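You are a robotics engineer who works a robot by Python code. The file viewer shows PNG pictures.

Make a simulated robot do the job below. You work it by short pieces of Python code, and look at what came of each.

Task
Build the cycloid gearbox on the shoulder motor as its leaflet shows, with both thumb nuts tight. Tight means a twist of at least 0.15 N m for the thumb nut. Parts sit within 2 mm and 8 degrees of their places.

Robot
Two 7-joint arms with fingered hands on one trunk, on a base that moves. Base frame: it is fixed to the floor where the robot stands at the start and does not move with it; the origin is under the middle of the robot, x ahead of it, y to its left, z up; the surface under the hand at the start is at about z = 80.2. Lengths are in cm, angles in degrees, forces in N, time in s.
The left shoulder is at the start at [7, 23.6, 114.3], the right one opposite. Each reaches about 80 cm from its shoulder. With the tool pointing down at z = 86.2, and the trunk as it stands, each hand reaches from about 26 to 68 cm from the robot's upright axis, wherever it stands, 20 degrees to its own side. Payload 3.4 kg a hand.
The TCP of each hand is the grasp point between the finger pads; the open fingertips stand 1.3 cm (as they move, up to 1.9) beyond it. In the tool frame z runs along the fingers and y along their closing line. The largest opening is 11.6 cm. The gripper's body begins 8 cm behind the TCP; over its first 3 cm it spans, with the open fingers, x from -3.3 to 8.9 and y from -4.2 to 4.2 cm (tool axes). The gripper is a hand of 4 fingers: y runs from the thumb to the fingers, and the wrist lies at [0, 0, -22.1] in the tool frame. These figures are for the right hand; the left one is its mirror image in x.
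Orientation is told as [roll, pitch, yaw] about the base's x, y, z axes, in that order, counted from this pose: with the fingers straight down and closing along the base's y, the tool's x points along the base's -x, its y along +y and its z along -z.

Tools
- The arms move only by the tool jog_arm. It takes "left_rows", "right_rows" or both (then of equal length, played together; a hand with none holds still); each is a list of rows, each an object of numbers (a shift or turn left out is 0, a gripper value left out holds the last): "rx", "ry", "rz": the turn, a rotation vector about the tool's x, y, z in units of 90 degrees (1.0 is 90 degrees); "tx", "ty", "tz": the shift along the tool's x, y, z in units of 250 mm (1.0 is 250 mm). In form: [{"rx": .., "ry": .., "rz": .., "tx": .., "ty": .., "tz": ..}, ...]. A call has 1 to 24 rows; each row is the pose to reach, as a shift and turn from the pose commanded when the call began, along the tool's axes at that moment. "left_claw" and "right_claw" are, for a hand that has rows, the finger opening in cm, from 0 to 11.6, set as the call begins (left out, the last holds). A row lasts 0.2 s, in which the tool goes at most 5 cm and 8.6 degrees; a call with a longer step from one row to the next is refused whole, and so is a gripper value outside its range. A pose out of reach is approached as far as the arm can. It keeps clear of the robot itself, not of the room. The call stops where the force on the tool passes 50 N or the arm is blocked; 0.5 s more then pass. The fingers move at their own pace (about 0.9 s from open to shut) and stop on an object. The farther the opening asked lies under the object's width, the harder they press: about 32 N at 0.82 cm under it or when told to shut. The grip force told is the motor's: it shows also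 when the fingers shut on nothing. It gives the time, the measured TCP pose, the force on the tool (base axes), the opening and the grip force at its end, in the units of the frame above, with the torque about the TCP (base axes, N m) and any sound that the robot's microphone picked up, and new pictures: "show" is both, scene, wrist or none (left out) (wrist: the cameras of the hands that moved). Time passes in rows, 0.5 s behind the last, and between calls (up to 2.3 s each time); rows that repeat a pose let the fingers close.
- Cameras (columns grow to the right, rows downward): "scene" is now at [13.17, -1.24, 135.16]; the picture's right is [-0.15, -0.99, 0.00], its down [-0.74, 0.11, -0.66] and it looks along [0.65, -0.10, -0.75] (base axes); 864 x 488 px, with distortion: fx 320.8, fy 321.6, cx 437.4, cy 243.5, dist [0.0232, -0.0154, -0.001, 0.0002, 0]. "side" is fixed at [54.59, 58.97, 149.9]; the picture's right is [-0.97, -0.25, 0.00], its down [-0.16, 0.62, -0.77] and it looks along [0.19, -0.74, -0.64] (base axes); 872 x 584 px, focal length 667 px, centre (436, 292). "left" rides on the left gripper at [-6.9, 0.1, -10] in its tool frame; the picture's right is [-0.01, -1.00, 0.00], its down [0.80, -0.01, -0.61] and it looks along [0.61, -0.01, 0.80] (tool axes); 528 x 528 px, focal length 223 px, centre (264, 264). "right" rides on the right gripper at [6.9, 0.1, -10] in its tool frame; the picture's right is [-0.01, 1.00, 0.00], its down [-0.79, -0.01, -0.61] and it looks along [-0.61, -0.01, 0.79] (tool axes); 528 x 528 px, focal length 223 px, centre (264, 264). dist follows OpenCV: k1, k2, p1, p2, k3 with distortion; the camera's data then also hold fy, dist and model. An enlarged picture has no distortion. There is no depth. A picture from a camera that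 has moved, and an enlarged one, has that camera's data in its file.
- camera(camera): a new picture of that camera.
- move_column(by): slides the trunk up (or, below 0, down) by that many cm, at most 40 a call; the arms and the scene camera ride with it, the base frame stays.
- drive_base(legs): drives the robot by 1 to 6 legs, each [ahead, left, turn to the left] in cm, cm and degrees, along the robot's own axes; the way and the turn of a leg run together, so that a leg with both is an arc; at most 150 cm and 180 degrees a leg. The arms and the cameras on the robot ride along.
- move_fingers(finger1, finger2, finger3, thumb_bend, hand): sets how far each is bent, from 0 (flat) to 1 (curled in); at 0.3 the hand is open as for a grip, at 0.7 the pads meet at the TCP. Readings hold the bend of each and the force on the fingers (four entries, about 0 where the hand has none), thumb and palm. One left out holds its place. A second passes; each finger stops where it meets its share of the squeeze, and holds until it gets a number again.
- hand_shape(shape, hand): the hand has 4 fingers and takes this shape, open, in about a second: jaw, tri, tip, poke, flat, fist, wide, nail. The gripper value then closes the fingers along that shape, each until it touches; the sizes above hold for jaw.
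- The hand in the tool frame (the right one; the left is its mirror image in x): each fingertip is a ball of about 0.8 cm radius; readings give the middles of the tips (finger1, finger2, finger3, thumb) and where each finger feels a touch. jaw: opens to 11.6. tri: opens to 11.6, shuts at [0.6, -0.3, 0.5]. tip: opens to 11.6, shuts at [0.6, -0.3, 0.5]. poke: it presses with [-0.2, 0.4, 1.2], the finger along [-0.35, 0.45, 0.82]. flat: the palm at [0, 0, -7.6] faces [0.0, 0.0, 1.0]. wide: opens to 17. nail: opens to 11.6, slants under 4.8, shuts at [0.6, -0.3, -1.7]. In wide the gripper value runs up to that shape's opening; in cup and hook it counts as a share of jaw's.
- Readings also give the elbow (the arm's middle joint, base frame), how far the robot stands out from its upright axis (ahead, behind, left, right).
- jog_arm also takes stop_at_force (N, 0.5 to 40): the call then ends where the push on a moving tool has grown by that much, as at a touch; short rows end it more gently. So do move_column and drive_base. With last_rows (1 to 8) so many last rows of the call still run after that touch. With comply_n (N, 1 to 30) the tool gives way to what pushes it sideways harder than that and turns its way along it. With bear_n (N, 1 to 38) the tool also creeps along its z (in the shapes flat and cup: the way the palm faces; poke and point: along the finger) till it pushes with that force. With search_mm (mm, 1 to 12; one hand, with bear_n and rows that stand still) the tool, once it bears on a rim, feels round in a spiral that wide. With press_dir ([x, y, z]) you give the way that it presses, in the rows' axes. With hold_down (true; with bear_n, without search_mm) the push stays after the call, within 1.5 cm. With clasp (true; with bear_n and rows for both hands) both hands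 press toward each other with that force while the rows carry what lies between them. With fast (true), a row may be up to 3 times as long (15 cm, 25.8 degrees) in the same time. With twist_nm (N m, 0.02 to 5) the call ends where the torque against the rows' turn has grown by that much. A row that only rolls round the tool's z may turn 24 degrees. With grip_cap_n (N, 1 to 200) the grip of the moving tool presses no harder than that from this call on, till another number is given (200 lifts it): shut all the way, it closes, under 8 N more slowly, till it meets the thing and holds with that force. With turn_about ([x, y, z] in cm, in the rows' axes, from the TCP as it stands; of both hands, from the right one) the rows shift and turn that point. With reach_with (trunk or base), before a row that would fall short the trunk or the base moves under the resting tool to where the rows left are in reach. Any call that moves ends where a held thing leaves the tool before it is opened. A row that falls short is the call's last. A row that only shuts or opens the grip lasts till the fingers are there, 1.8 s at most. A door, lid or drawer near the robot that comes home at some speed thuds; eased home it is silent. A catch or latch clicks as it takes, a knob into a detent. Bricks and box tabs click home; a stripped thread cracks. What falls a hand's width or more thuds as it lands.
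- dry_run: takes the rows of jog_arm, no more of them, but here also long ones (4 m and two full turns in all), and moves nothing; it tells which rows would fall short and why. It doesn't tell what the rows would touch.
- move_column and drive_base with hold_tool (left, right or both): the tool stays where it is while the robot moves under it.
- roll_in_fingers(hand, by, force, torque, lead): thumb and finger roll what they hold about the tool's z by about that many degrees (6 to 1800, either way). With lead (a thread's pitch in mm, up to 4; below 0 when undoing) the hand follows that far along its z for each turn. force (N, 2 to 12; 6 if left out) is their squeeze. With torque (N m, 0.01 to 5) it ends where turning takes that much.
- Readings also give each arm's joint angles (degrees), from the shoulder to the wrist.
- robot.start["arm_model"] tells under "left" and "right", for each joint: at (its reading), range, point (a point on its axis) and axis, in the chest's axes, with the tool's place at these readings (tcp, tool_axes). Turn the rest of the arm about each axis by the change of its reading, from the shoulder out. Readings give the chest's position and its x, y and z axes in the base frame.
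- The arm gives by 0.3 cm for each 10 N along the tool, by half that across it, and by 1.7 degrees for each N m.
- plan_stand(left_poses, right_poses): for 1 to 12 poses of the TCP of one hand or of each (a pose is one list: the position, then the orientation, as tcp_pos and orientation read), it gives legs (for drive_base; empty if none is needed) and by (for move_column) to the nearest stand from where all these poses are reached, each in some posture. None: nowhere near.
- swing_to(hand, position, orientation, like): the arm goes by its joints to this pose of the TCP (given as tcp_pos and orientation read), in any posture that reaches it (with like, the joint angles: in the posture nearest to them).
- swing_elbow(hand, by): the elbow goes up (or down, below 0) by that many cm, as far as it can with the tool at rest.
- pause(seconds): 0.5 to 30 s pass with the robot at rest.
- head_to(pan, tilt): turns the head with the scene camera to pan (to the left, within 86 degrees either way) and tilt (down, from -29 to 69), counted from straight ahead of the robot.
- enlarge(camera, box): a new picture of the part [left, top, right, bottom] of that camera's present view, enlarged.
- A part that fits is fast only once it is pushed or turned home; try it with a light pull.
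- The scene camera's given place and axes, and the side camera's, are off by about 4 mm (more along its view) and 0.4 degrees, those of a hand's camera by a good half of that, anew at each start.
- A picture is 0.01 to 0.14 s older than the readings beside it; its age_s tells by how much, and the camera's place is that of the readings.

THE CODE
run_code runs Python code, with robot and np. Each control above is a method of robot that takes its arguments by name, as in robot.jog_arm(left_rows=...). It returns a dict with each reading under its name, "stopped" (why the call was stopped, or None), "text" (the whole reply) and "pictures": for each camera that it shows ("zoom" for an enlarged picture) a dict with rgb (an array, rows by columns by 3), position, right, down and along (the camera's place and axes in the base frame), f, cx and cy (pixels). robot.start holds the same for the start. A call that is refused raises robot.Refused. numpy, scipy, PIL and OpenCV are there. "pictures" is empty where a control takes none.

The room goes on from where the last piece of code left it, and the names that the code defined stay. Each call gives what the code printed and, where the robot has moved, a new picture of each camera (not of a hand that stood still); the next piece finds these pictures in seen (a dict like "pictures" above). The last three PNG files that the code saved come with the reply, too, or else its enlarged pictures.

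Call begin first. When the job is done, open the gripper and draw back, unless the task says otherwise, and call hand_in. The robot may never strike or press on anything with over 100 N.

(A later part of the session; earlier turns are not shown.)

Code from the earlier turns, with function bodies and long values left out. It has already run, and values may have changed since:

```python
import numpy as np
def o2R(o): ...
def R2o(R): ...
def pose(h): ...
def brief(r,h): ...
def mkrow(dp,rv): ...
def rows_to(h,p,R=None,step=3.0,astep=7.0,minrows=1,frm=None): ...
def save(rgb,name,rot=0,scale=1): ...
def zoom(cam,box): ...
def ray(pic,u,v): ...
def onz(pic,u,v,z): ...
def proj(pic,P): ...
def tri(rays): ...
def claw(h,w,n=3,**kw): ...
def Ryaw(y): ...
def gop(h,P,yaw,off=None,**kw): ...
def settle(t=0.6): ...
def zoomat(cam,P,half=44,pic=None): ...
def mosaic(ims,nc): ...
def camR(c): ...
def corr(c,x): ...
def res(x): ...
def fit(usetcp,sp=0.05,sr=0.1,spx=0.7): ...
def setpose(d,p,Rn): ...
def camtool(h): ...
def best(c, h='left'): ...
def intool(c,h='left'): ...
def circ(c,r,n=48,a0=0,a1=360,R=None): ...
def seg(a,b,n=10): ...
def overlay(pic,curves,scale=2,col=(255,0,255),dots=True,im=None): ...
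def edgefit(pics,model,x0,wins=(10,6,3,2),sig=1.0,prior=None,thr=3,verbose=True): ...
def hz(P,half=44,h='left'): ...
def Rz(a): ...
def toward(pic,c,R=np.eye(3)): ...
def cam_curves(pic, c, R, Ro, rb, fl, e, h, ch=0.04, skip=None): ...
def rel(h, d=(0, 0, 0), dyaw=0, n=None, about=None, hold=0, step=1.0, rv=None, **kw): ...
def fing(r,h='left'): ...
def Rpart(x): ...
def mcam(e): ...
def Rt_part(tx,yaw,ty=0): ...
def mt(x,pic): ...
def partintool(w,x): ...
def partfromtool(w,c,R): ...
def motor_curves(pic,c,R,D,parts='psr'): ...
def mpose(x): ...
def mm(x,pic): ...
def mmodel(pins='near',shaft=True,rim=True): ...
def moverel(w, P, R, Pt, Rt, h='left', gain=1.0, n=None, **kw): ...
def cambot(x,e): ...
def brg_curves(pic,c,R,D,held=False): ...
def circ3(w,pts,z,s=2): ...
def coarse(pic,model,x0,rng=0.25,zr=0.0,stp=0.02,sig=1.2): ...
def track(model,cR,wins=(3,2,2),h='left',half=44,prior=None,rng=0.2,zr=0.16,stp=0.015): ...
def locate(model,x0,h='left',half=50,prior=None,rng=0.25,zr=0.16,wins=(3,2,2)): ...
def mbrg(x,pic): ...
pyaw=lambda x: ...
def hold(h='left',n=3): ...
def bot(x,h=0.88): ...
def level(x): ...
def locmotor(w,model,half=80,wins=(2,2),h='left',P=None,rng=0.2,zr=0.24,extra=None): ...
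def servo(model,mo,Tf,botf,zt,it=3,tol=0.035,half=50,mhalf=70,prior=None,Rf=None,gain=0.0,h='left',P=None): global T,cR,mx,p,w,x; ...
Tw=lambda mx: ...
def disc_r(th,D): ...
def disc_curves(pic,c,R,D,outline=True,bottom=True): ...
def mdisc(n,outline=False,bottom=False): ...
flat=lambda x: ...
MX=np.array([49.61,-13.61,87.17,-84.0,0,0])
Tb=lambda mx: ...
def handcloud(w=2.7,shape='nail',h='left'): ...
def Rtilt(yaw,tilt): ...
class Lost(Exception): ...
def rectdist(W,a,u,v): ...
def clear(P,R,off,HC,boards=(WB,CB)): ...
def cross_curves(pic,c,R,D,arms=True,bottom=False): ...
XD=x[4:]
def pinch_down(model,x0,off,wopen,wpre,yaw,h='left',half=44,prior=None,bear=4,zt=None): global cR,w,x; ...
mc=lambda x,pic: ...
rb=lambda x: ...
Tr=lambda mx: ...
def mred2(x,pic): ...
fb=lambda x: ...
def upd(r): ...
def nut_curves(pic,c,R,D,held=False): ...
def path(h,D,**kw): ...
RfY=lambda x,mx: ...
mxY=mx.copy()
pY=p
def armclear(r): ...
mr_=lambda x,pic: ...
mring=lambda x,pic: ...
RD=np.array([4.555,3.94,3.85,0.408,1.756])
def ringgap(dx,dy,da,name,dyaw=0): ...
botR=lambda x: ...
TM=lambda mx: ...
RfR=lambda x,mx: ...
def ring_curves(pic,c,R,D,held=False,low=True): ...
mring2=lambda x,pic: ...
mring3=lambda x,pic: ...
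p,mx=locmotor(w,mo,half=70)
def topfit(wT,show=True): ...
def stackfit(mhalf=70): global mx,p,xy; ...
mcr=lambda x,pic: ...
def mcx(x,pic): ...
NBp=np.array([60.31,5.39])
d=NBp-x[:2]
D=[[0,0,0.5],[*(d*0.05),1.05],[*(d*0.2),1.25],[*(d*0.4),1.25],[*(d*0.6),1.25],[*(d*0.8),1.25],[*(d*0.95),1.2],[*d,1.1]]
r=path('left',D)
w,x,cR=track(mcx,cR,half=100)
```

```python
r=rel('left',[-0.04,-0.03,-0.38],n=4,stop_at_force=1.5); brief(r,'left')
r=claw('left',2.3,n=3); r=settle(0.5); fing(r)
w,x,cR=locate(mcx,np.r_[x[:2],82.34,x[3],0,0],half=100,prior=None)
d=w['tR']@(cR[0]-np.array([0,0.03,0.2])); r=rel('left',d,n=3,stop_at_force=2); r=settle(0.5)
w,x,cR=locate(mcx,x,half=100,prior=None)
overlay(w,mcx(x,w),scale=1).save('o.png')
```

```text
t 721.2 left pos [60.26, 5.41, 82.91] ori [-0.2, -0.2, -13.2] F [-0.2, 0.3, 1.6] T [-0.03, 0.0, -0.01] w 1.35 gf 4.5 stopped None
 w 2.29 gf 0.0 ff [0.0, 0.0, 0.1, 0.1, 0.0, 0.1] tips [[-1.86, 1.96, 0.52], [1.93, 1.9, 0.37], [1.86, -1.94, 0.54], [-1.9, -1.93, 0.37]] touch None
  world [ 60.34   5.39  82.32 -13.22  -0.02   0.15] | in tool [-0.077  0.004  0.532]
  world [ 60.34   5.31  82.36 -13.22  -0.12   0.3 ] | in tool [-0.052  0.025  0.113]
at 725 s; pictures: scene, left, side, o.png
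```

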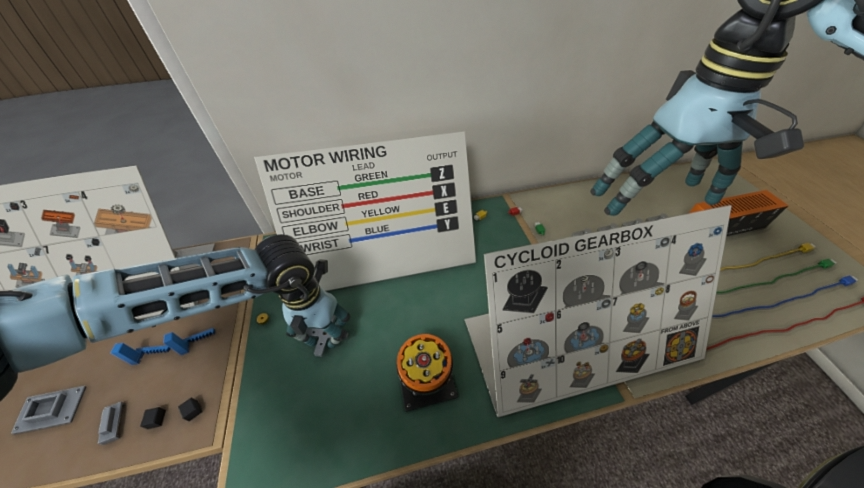

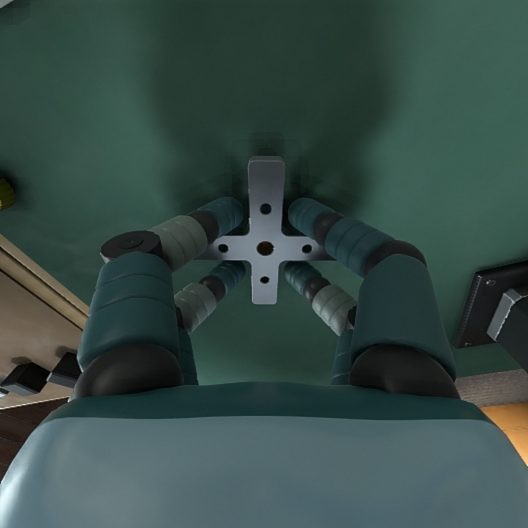

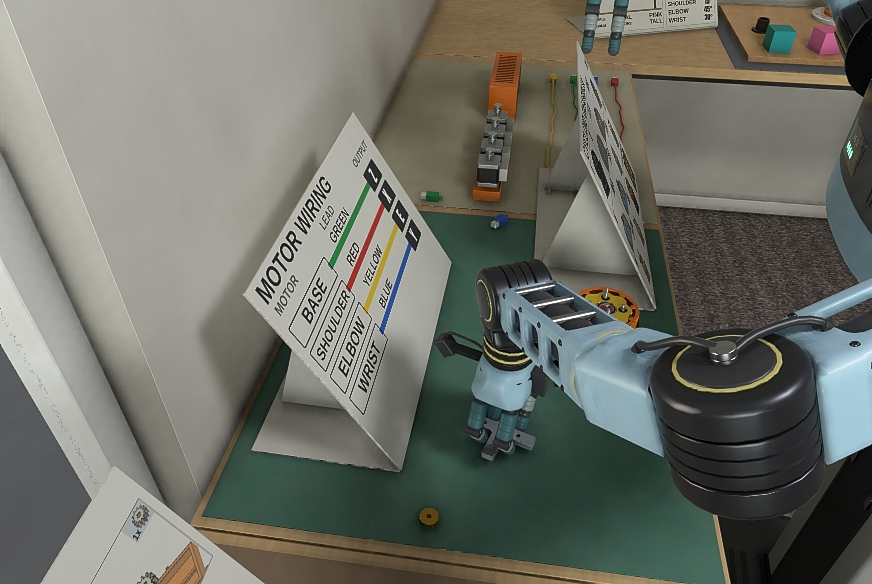

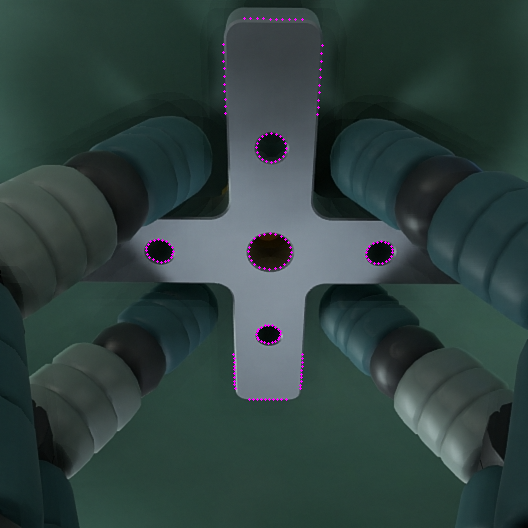

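```python
r=rel('left',[0.03,0,0.07],n=1); r=claw('left',0,n=7,grip_cap_n=5); brief(r,'left'); fing(r)
w,x,cR=track(mcx,cR,half=100)
r=rel('left',[0,0,1.0],n=3); r=settle(1.0); fing(r)
w,x,cR=track(mcx,cR,half=100)
offX=cR[0].copy(); dy=x[3]-r['left_orientation'][2]; print(dy)
r=gop('left',[58,3,93],-8,off=offX,step=2.0,astep=5)
r=gop('left',[49.63,-13.6,93.2],6-dy,off=offX,step=2.0,astep=5); r=settle(0.5); fing(r)
w,x,cR=track(mcx,cR,half=100)
p=hz(MX[:3]+[0,0,2],90)
overlay(p,mmodel('all',True,False)(MX,p)+mcx(x,p),scale=2).save('o.png')
```

```text
t 727.0 left pos [60.34, 5.34, 82.59] ori [-0.3, -0.2, -13.2] F [0.0, -0.4, 0.4] T [0.0, -0.01, -0.04] w 1.38 gf 5.2 stopped None
 w 1.38 gf 5.2 ff [5.4, 3.8, 4.0, 0.1, 5.1, 0.0] tips [[-1.87, 1.28, 0.49], [1.94, 1.5, 0.41], [1.89, -1.34, 0.29], [-1.86, -1.39, 0.34]] touch [[-1.84, 0.64, 0.48], [1.9, 0.9, 0.38], [1.85, -0.76, 0.43], [-1.81, -0.89, 0.45]]
  world [ 60.33   5.35  82.39 -15.11  -0.38  -0.33] | in tool [0.061 0.047 0.208] tilt x,y [ 0.3 -0. ]
 w 1.38 gf 4.9 ff [5.2, 3.9, 4.0, 0.1, 5.1, 0.0] tips [[-1.87, 1.28, 0.49], [1.94, 1.5, 0.41], [1.89, -1.34, 0.29], [-1.86, -1.39, 0.34]] touch [[-1.81, 0.69, 0.53], [1.88, 0.81, 0.35], [1.81, -0.8, 0.41], [-1.76, -0.81, 0.39]]
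  world [ 60.26   5.4   83.34 -15.09  -0.44  -0.19] | in tool [0.066 0.046 0.225] tilt x,y [0.1 0.1]
-1.8881463751435437
t 730.8 left pos [57.96, 2.81, 93.25] ori [0.2, -0.3, -7.9] F [-0.2, -0.1, 0.1] T [0.0, 0.02, 0.01] w 1.38 gf 5.5 stopped None
t 734.0 left pos [49.78, -13.59, 93.46] ori [-0.1, 0.3, 7.8] F [0.8, 0.7, 0.2] T [0.05, -0.01, 0.0] w 1.4 gf 5.5 stopped None
 w 1.4 gf 5.3 ff [4.0, 4.5, 4.2, 0.0, 4.3, 0.0] tips [[-1.95, 1.45, 0.48], [1.86, 1.36, 0.38], [1.89, -1.34, 0.29], [-1.76, -1.47, 0.34]] touch [[-1.76, 0.78, 0.55], [1.85, 0.8, 0.4], [1.7, -0.81, 0.32], [-1.75, -0.79, 0.38]]
  world [ 49.76 -13.59  93.26   6.42  -0.85   0.66] | in tool [0.034 0.039 0.187] tilt x,y [-0.5  0.7]
at 735 s; pictures: scene, left, side, o.png
```

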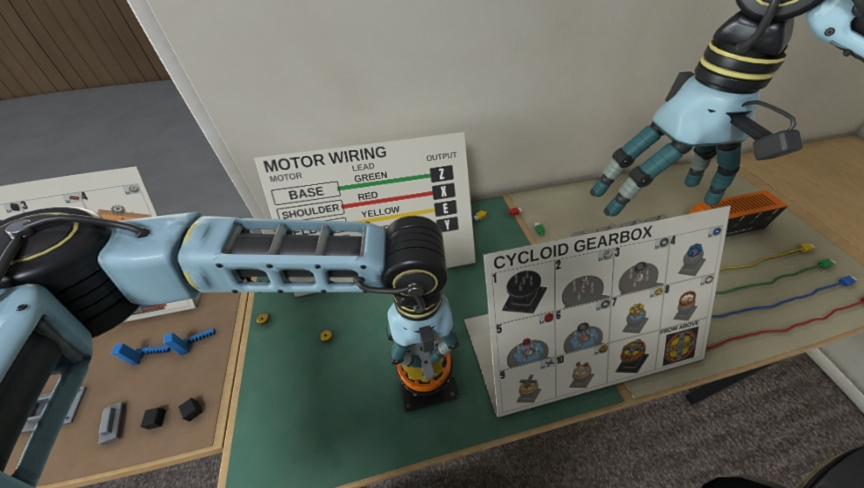

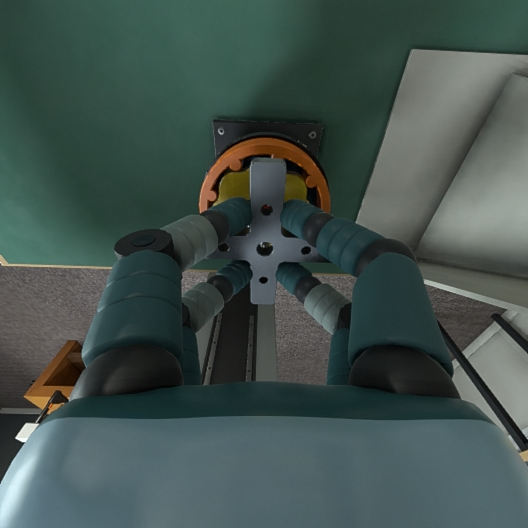

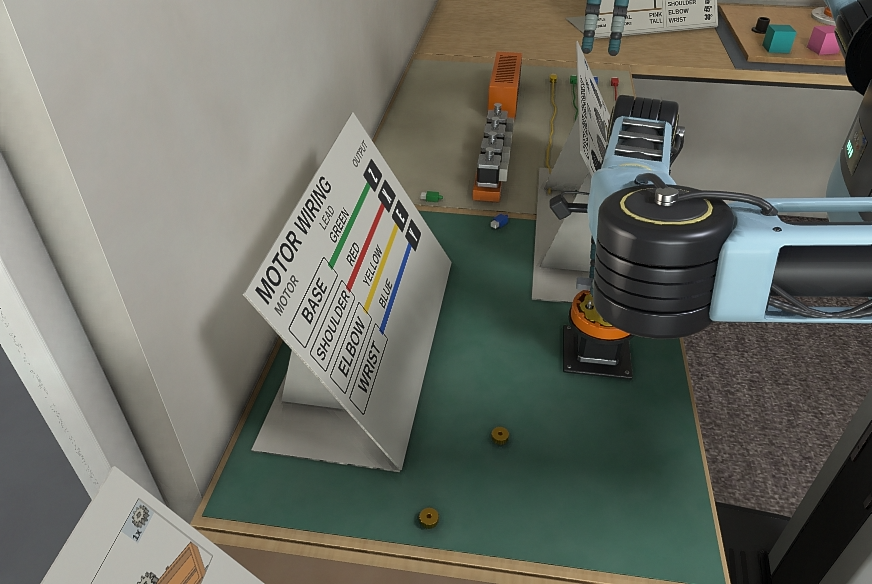

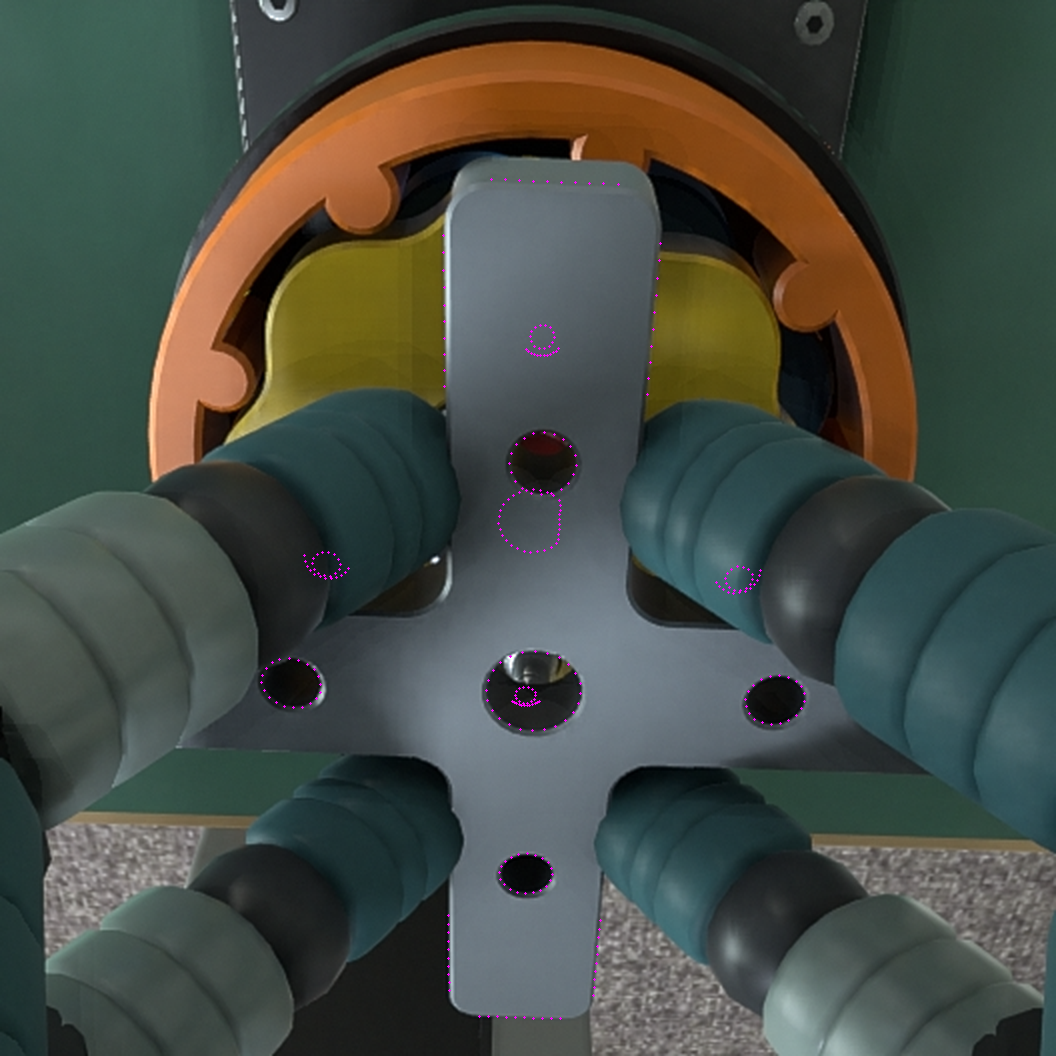

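```python
RO=np.array([0.017,0.038,0]); 
def mrn(x,pic):
    Ro,Ri,Rp,rp,h=RD; c=x[:3]+RO+[0,0,h-0.015]; R=Rz(x[3]+0.2); az=toward(pic,c,R); az0=pic.setdefault('azn',az); t=c-[0,0,0.05]; b=c-[0,0,h-0.05]
    cv=[circ(b,Ro,16,az+15,az+45,R),circ(b,Ro,16,az-45,az-15,R),circ(t,Ro,12,az+66,az+80,R),circ(t,Ro,12,az-80,az-66,R)]
    for k in range(9):
        a=40*k; d=abs((a-az0+180)%360-180); dm=abs((a+20-az0+180)%360-180)
        if 20<d<70: cv.append(circ(t+R@(Rz(a)@[Rp,0,0]),rp,16,a+100,a+260,R))
        if 25<dm<60: cv.append(circ(t,Ri,10,a+9,a+31,R))
    return cv
botX=lambda x: bot(x,0.82); TX=lambda mx: mx[:3]+[0,0,1.8]
RfX=lambda x,mx:(Rpart(x),Rz(mx[3]+90))
Pn=MX[:3]+[2.0,0,2]
e=servo(mcx,mrn,TX,botX,2.4,it=1,tol=0.03,half=100,mhalf=90,Rf=RfX,gain=1.0,P=Pn)
e=servo(mcx,mrn,TX,botX,2.0,it=1,tol=0.03,half=100,mhalf=90,Rf=RfX,gain=0.0,P=Pn)
overlay(p,mrn(mx,p)+mcx(x,p)+mmodel('all',True,False)(mx,p),scale=2).save('o.png')
```

```text
world [ 49.77 -13.59  93.27   6.44  -0.85   0.67] | in tool [0.025 0.038 0.177] tilt x,y [-0.5  0.6]
  motor [ 49.643 -13.633  87.172 -84.   ]
 bottom - target [0.113 0.035 3.482]
t 735.6 left pos [49.58, -13.6, 92.35] ori [0.7, -0.3, 7.2] F [-0.3, -0.2, -0.5] T [0.02, 0.01, -0.01] w 1.36 gf 5.0 stopped None
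  world [ 49.54 -13.59  92.12   6.11   0.82   0.73] | in tool [0.018 0.039 0.208] tilt x,y [-0.9 -0.1]
  motor [ 49.587 -13.6    87.174 -84.006]
 bottom - target [-0.06   0.024  2.33 ]
  world [ 49.56 -13.59  92.15   6.11   0.86   0.67] | in tool [-0.001  0.039  0.186] tilt x,y [-0.8 -0.2]
  motor [ 49.587 -13.6    87.174 -84.001]
 bottom - target [-0.04   0.027  2.353]
t 737.1 left pos [49.64, -13.47, 91.93] ori [0.7, -0.3, 7.2] F [0.4, 0.0, 0.7] T [-0.02, 0.0, 0.0] w 1.23 gf 4.9 stopped None
  world [ 49.65 -13.52  91.73   6.07   0.93   0.66] | in tool [0.027 0.04  0.214] tilt x,y [-0.8 -0.3]
  motor [ 49.672 -13.58   87.188 -84.05 ]
 bottom - target [-0.029  0.075  1.918]
at 738 s; pictures: scene, left, side, o.png
```

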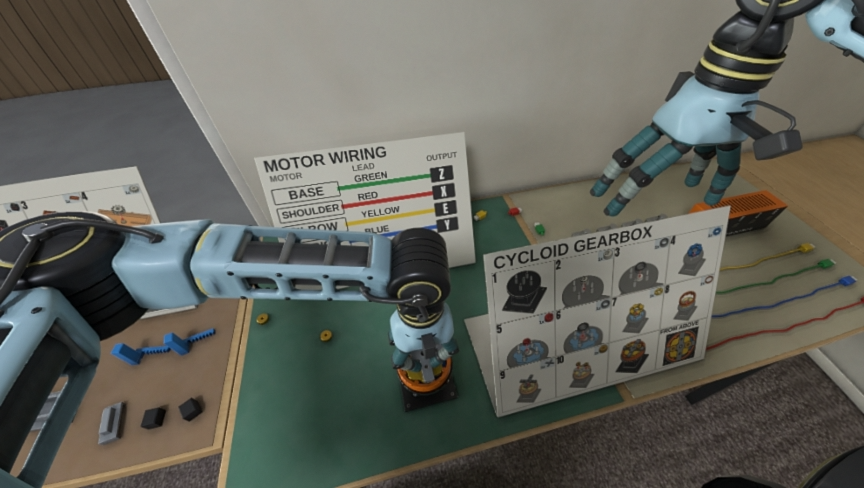

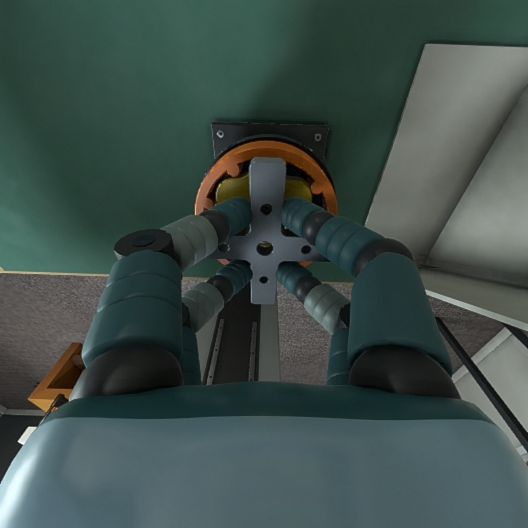

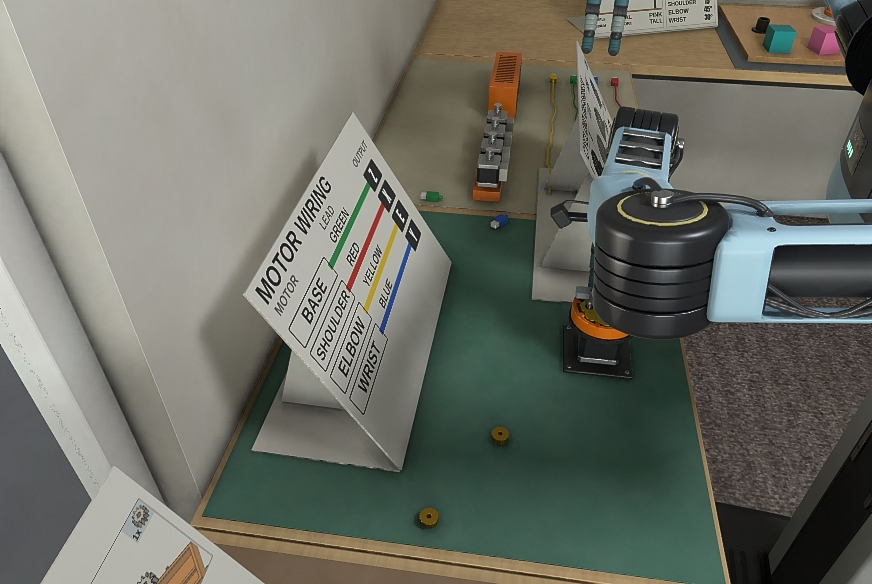

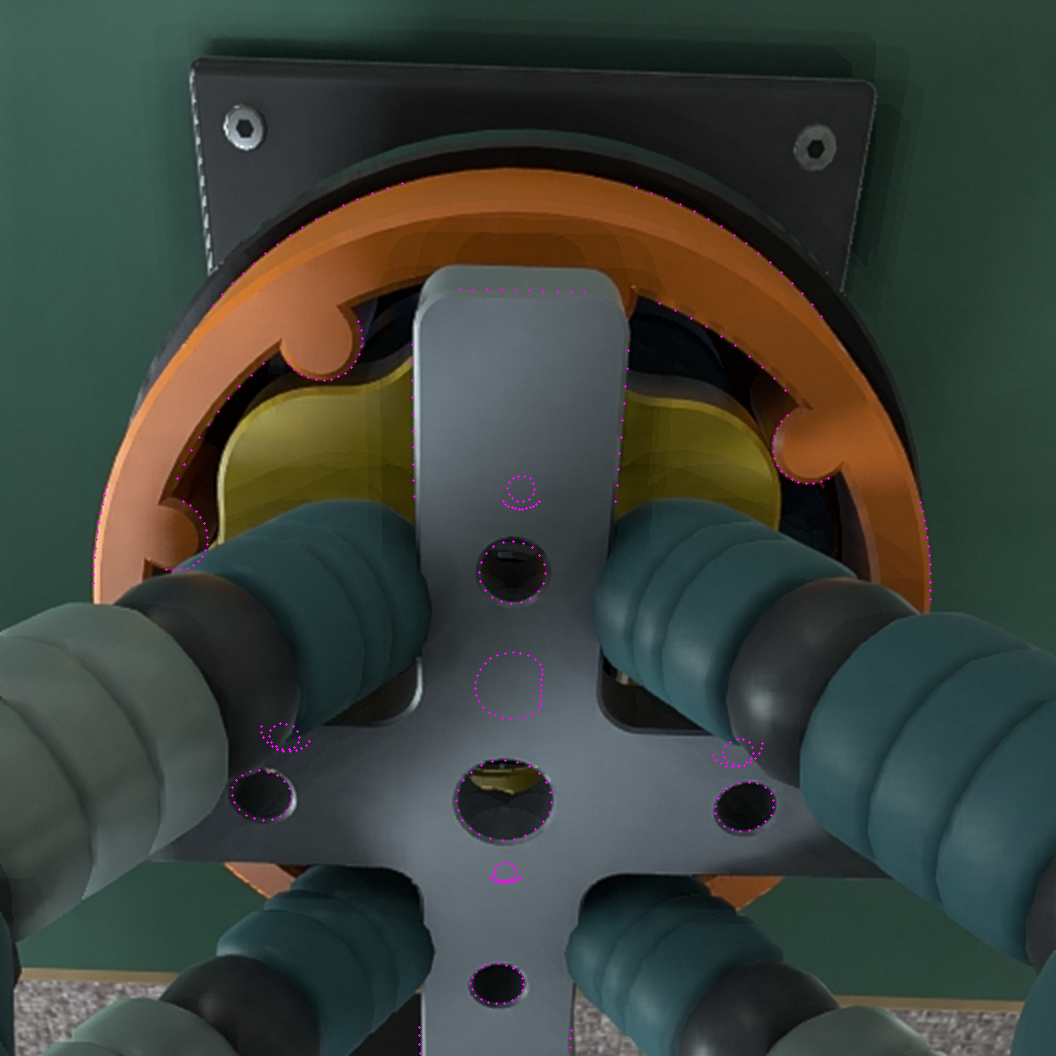

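```python
r=rel('left',[-0.7*e[0],-0.7*e[1],0],rv=[-0.6,-0.3,0],n=1,about=cR[0]+[0,0,0.8]); r=settle(0.5)
e=servo(mcx,mrn,TX,botX,2.0,it=0,half=100,mhalf=90,P=Pn)
r=rel('left',[-0.6*e[0],-0.6*e[1],-0.85],n=9,stop_at_force=2); brief(r,'left'); r=settle(0.5); fing(r)
e=servo(mcx,mrn,TX,botX,2.0,it=0,half=100,mhalf=90,P=Pn)
overlay(w,mrn(mx,w)+mcx(x,w)+mmodel('all',True,False)(mx,w),scale=2).save('o.png')
```

```text
world [ 49.74 -13.66  91.71   6.17   0.12   0.2 ] | in tool [-0.007  0.037  0.178] tilt x,y [-0.8 -0. ]
  motor [ 49.699 -13.634  87.123 -84.048]
 bottom - target [ 0.036 -0.026  1.969]
t 740.7 left pos [49.53, -13.59, 91.06] ori [0.1, -0.7, 7.1] F [0.6, -0.4, -0.2] T [-0.04, -0.04, -0.01] w 1.23 gf 5.2 stopped None
 w 1.3 gf 4.7 ff [4.5, 4.2, 3.8, 0.0, 4.8, 0.0] tips [[-1.95, 1.45, 0.48], [1.86, 1.36, 0.38], [1.89, -1.34, 0.29], [-1.77, -1.41, 0.42]] touch [[-1.77, 0.78, 0.52], [1.96, 0.71, 0.39], [1.88, -0.77, 0.36], [-1.79, -0.85, 0.47]]
  world [ 49.57 -13.51  90.86   6.06   0.28  -0.01] | in tool [0.042 0.033 0.225] tilt x,y [-0.6 -0.1]
  motor [ 49.637 -13.515  87.198 -84.043]
 bottom - target [-0.07   0.005  1.04 ]
at 741 s; pictures: scene, left, side, o.png
```

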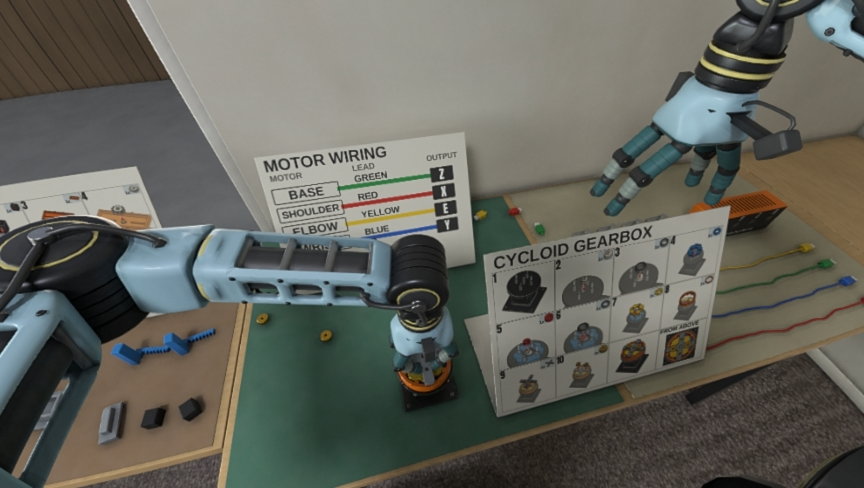

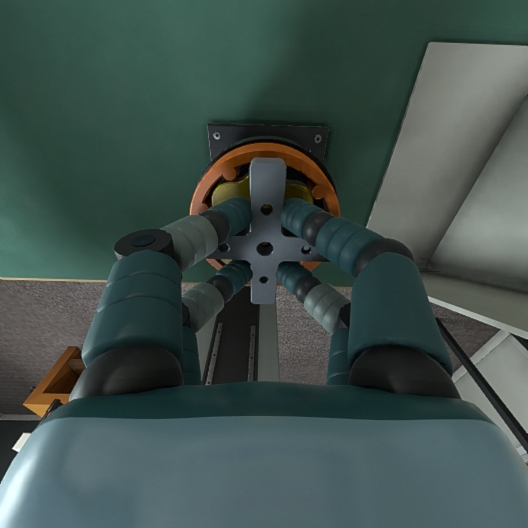

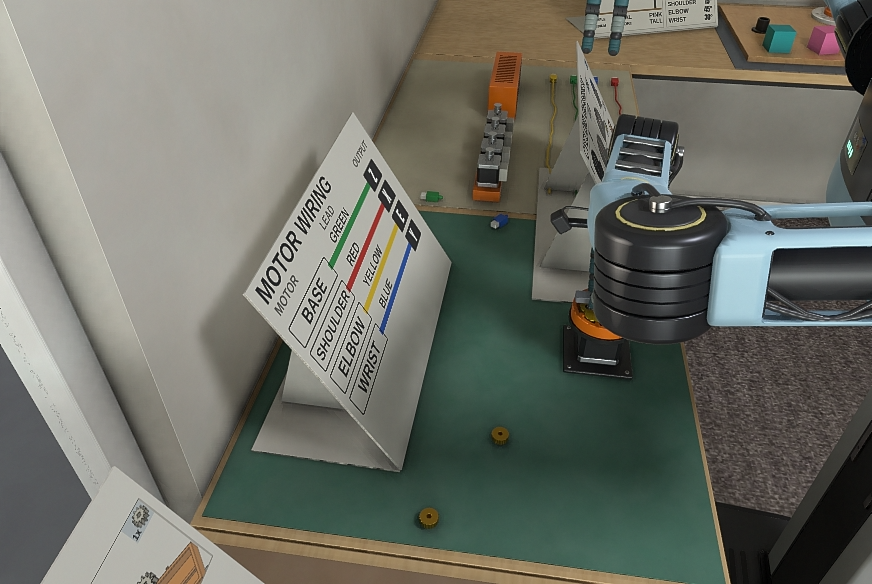

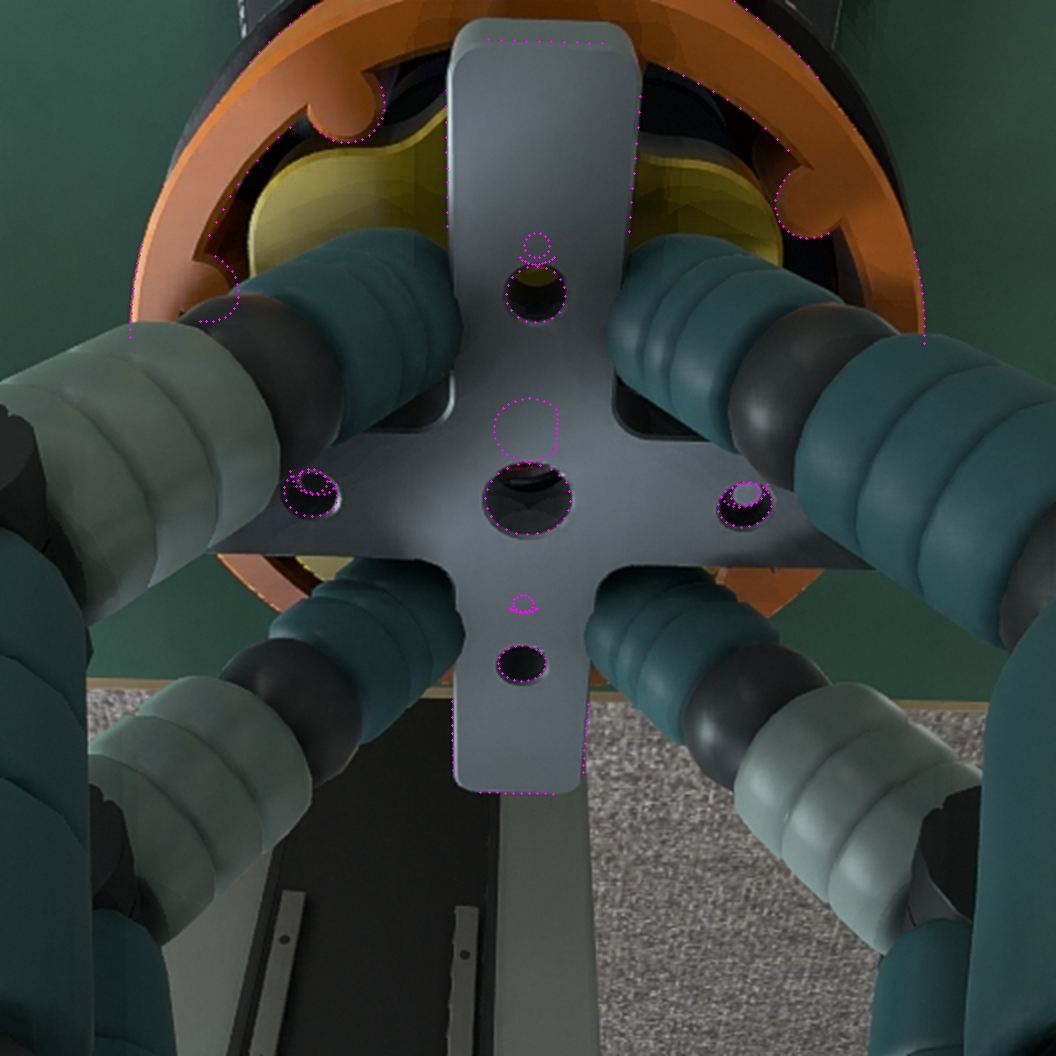

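```python
r=rel('left',[0.04,0,-0.78],n=8,stop_at_force=2); brief(r,'left'); r=settle(0.5); fing(r)
e=servo(mcx,mrn,TX,botX,2.0,it=0,half=100,mhalf=90,P=Pn)
overlay(w,mcx(x,w)+mmodel('all',True,False)(mx,w),scale=2).save('o.png')
```

```text
t 743.1 left pos [49.61, -13.66, 90.44] ori [0.2, -0.7, 7.1] F [-0.1, 1.1, 0.1] T [0.02, 0.0, 0.01] w 1.3 gf 4.9 stopped None
 w 1.3 gf 5.4 ff [5.2, 4.8, 3.9, 0.0, 4.5, 0.0] tips [[-1.95, 1.45, 0.48], [1.86, 1.36, 0.38], [1.89, -1.34, 0.29], [-1.77, -1.41, 0.42]] touch [[-1.81, 0.86, 0.44], [1.91, 0.78, 0.43], [1.91, -0.81, 0.55], [-1.71, -0.79, 0.39]]
  world [ 49.59 -13.65  90.14   5.92   1.11  -0.03] | in tool [0.056 0.043 0.233] tilt x,y [-0.4 -0.9]
  motor [ 49.603 -13.579  87.15  -84.039]
 bottom - target [-0.013 -0.051  0.371]
at 744 s; pictures: scene, left, side, o.png
```

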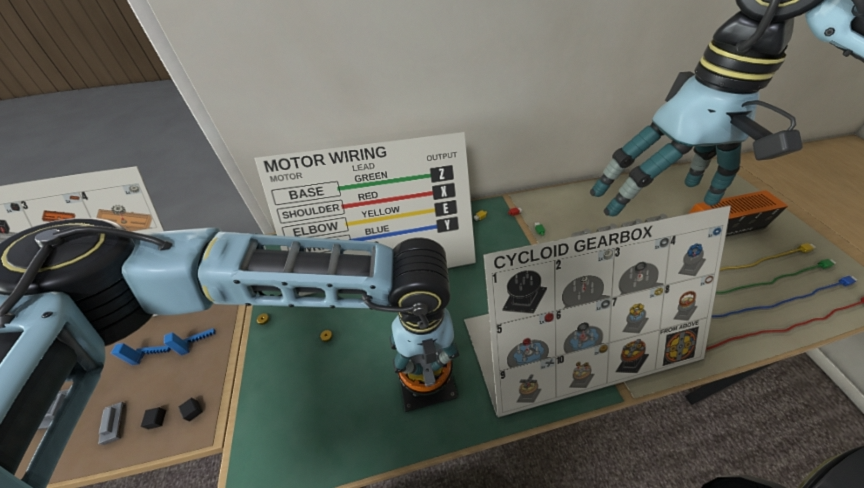

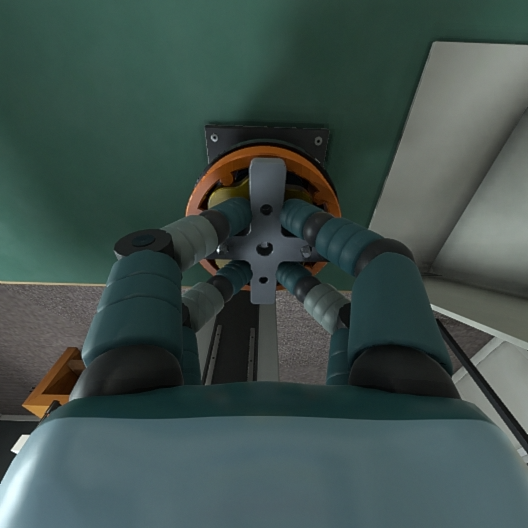

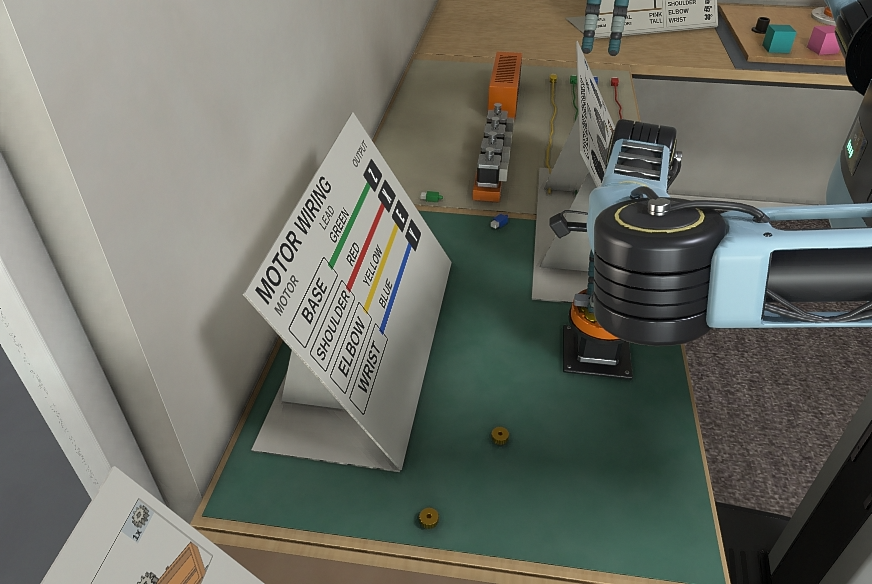

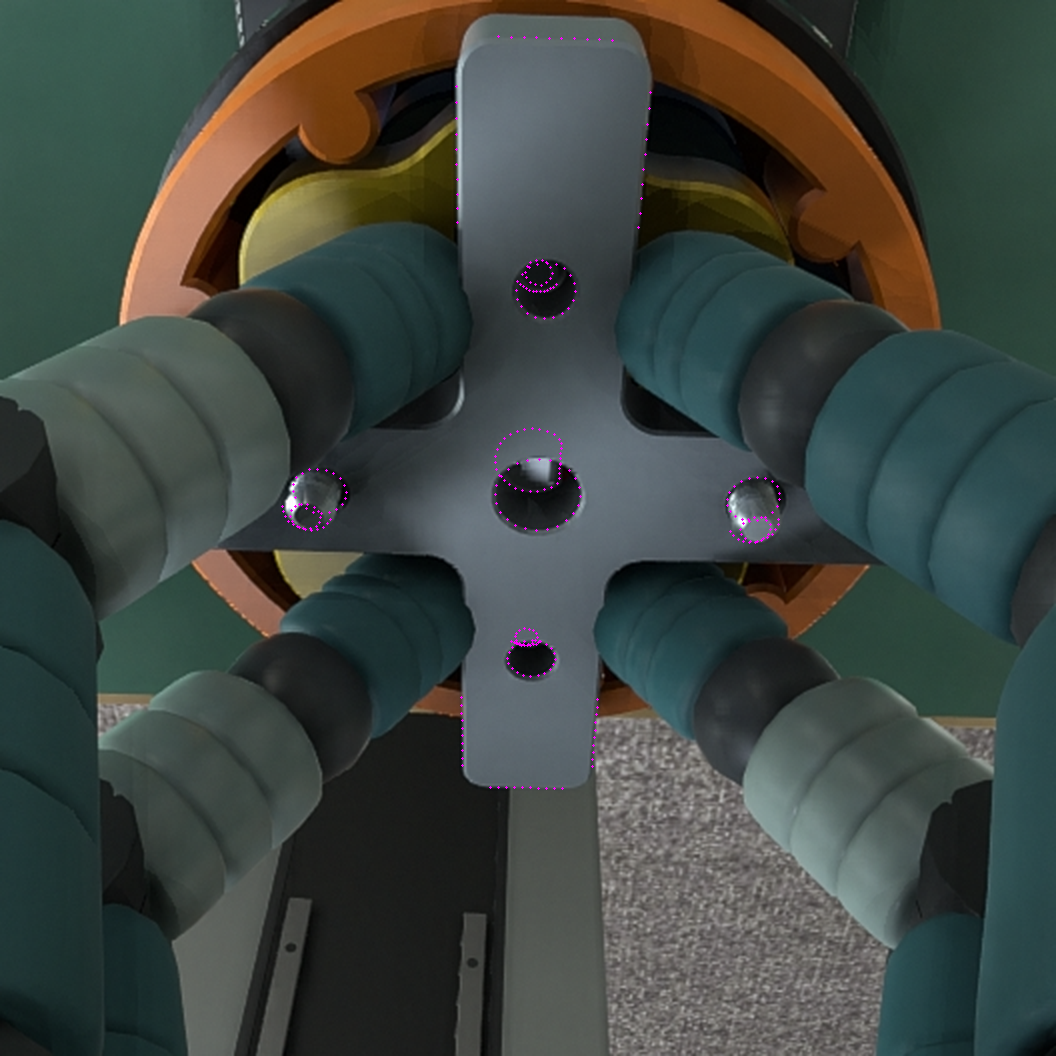

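```python
r=claw('left',2.8,n=4); brief(r,'left')
r=rel('left',[0,0,1.2],n=3,stop_at_force=3); r=claw('left',6.0,n=3); r=settle(0.5)
w,x,cR=locate(mcr,np.r_[MX[:2],89.8,6,0,0],half=100,zr=0.4)
p,mx=locmotor(w,mmodel('all',False,False),half=70); print('cross top - plate',(x[:3]-mx[:3]).round(3),x[3]-mx[3]-90)
overlay(w,mcr(x,w)+mmodel('all',True,False)(mx,w),scale=2).save('o.png')
```

```text
t 745.2 left pos [49.62, -13.71, 90.43] ori [0.1, -0.7, 7.1] F [-0.3, 0.4, 0.3] T [-0.01, -0.03, 0.02] w 2.8 gf 0.0 stopped None
  world [ 49.63 -13.58  89.89   5.99  -0.17   0.14] | in tool [0.128 0.092 1.637]
  motor [ 49.661 -13.578  87.167 -84.007]
cross top - plate [-0.035  0.001  2.726] -0.0030828002344378547
at 748 s; pictures: scene, left, side, o.png
```

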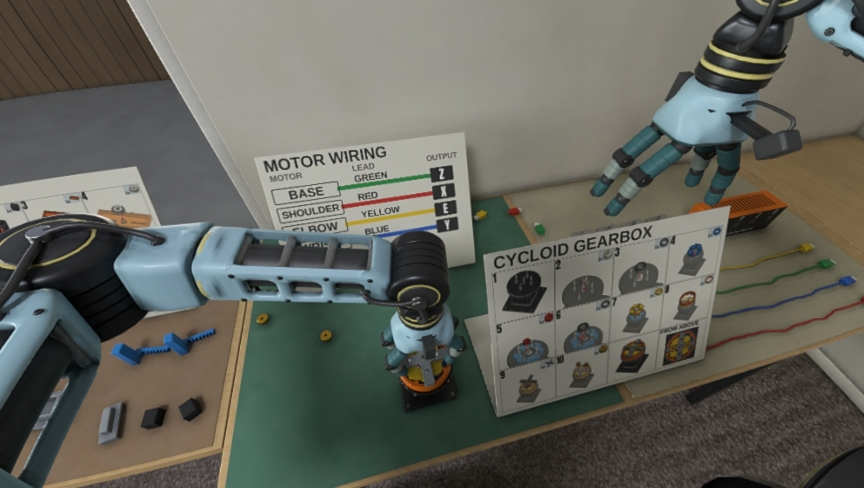

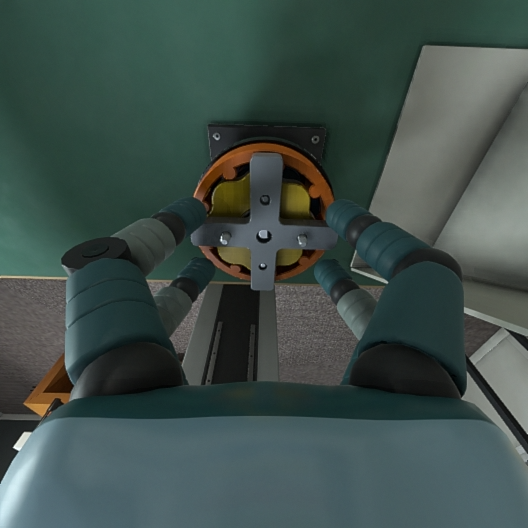

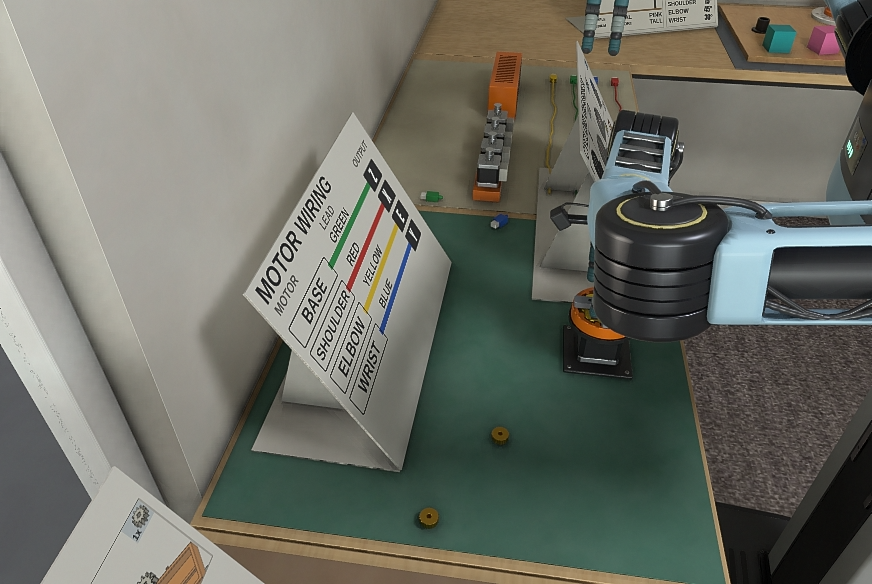

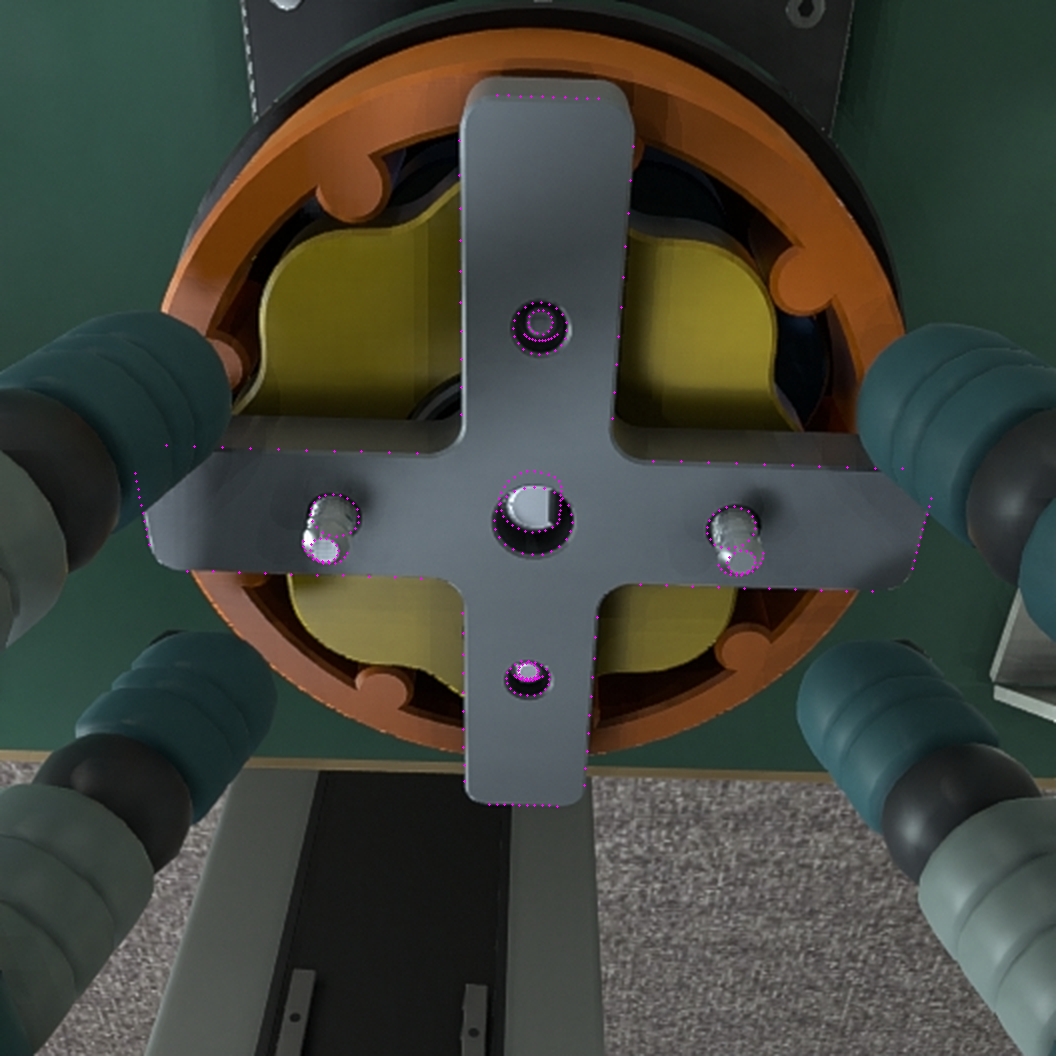

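```python
ims=[]
for k in range(4):
    b=mxY[:3]+Rz(mxY[3]+90*k)@[2.27,0,0]
    u,v=proj(pY,b+[0,0,2.0])[0]
    im=overlay(pY,[circ(b+[0,0,1.8],0.35,24)],scale=6,col=(255,0,255)); im=overlay(pY,[circ(b+[0,0,1.9],0.35,24)],scale=6,col=(0,255,0),im=im)
    ims.append(np.array(im.crop((int(u*6-240),int(v*6-240),int(u*6+240),int(v*6+240)))))
save(mosaic(ims,2),'a.png')
```

```text
at 748 s; pictures: a.png
```

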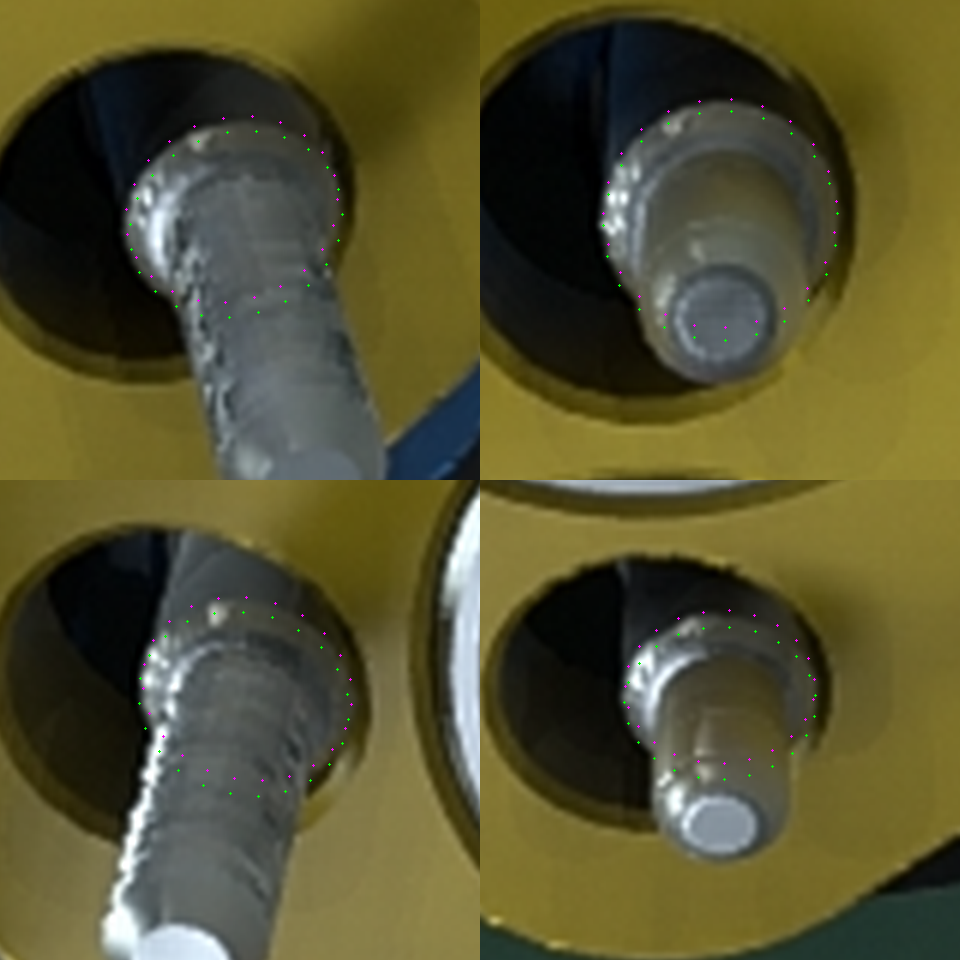

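```python
r=rel('left',[0,0,4],n=3)
r=gop('left',[57,2,95],-10,off=[0,0,0],step=2.5)
z1=zoom('scene',[555,340,665,402]); z2=zoom('right',[190,35,320,125])
save(z1['rgb'],'a.png'); save(z2['rgb'],'b.png',rot=180,scale=2)
```

```text
t 751.0 left pos [56.87, 2.14, 95.1] ori [0.0, -0.2, -9.7] F [0.4, -0.4, 0.4] T [0.02, 0.01, 0.02] w 5.97 gf 0.0 stopped None
at 751 s; pictures: scene, left, side, a.png, b.png
```

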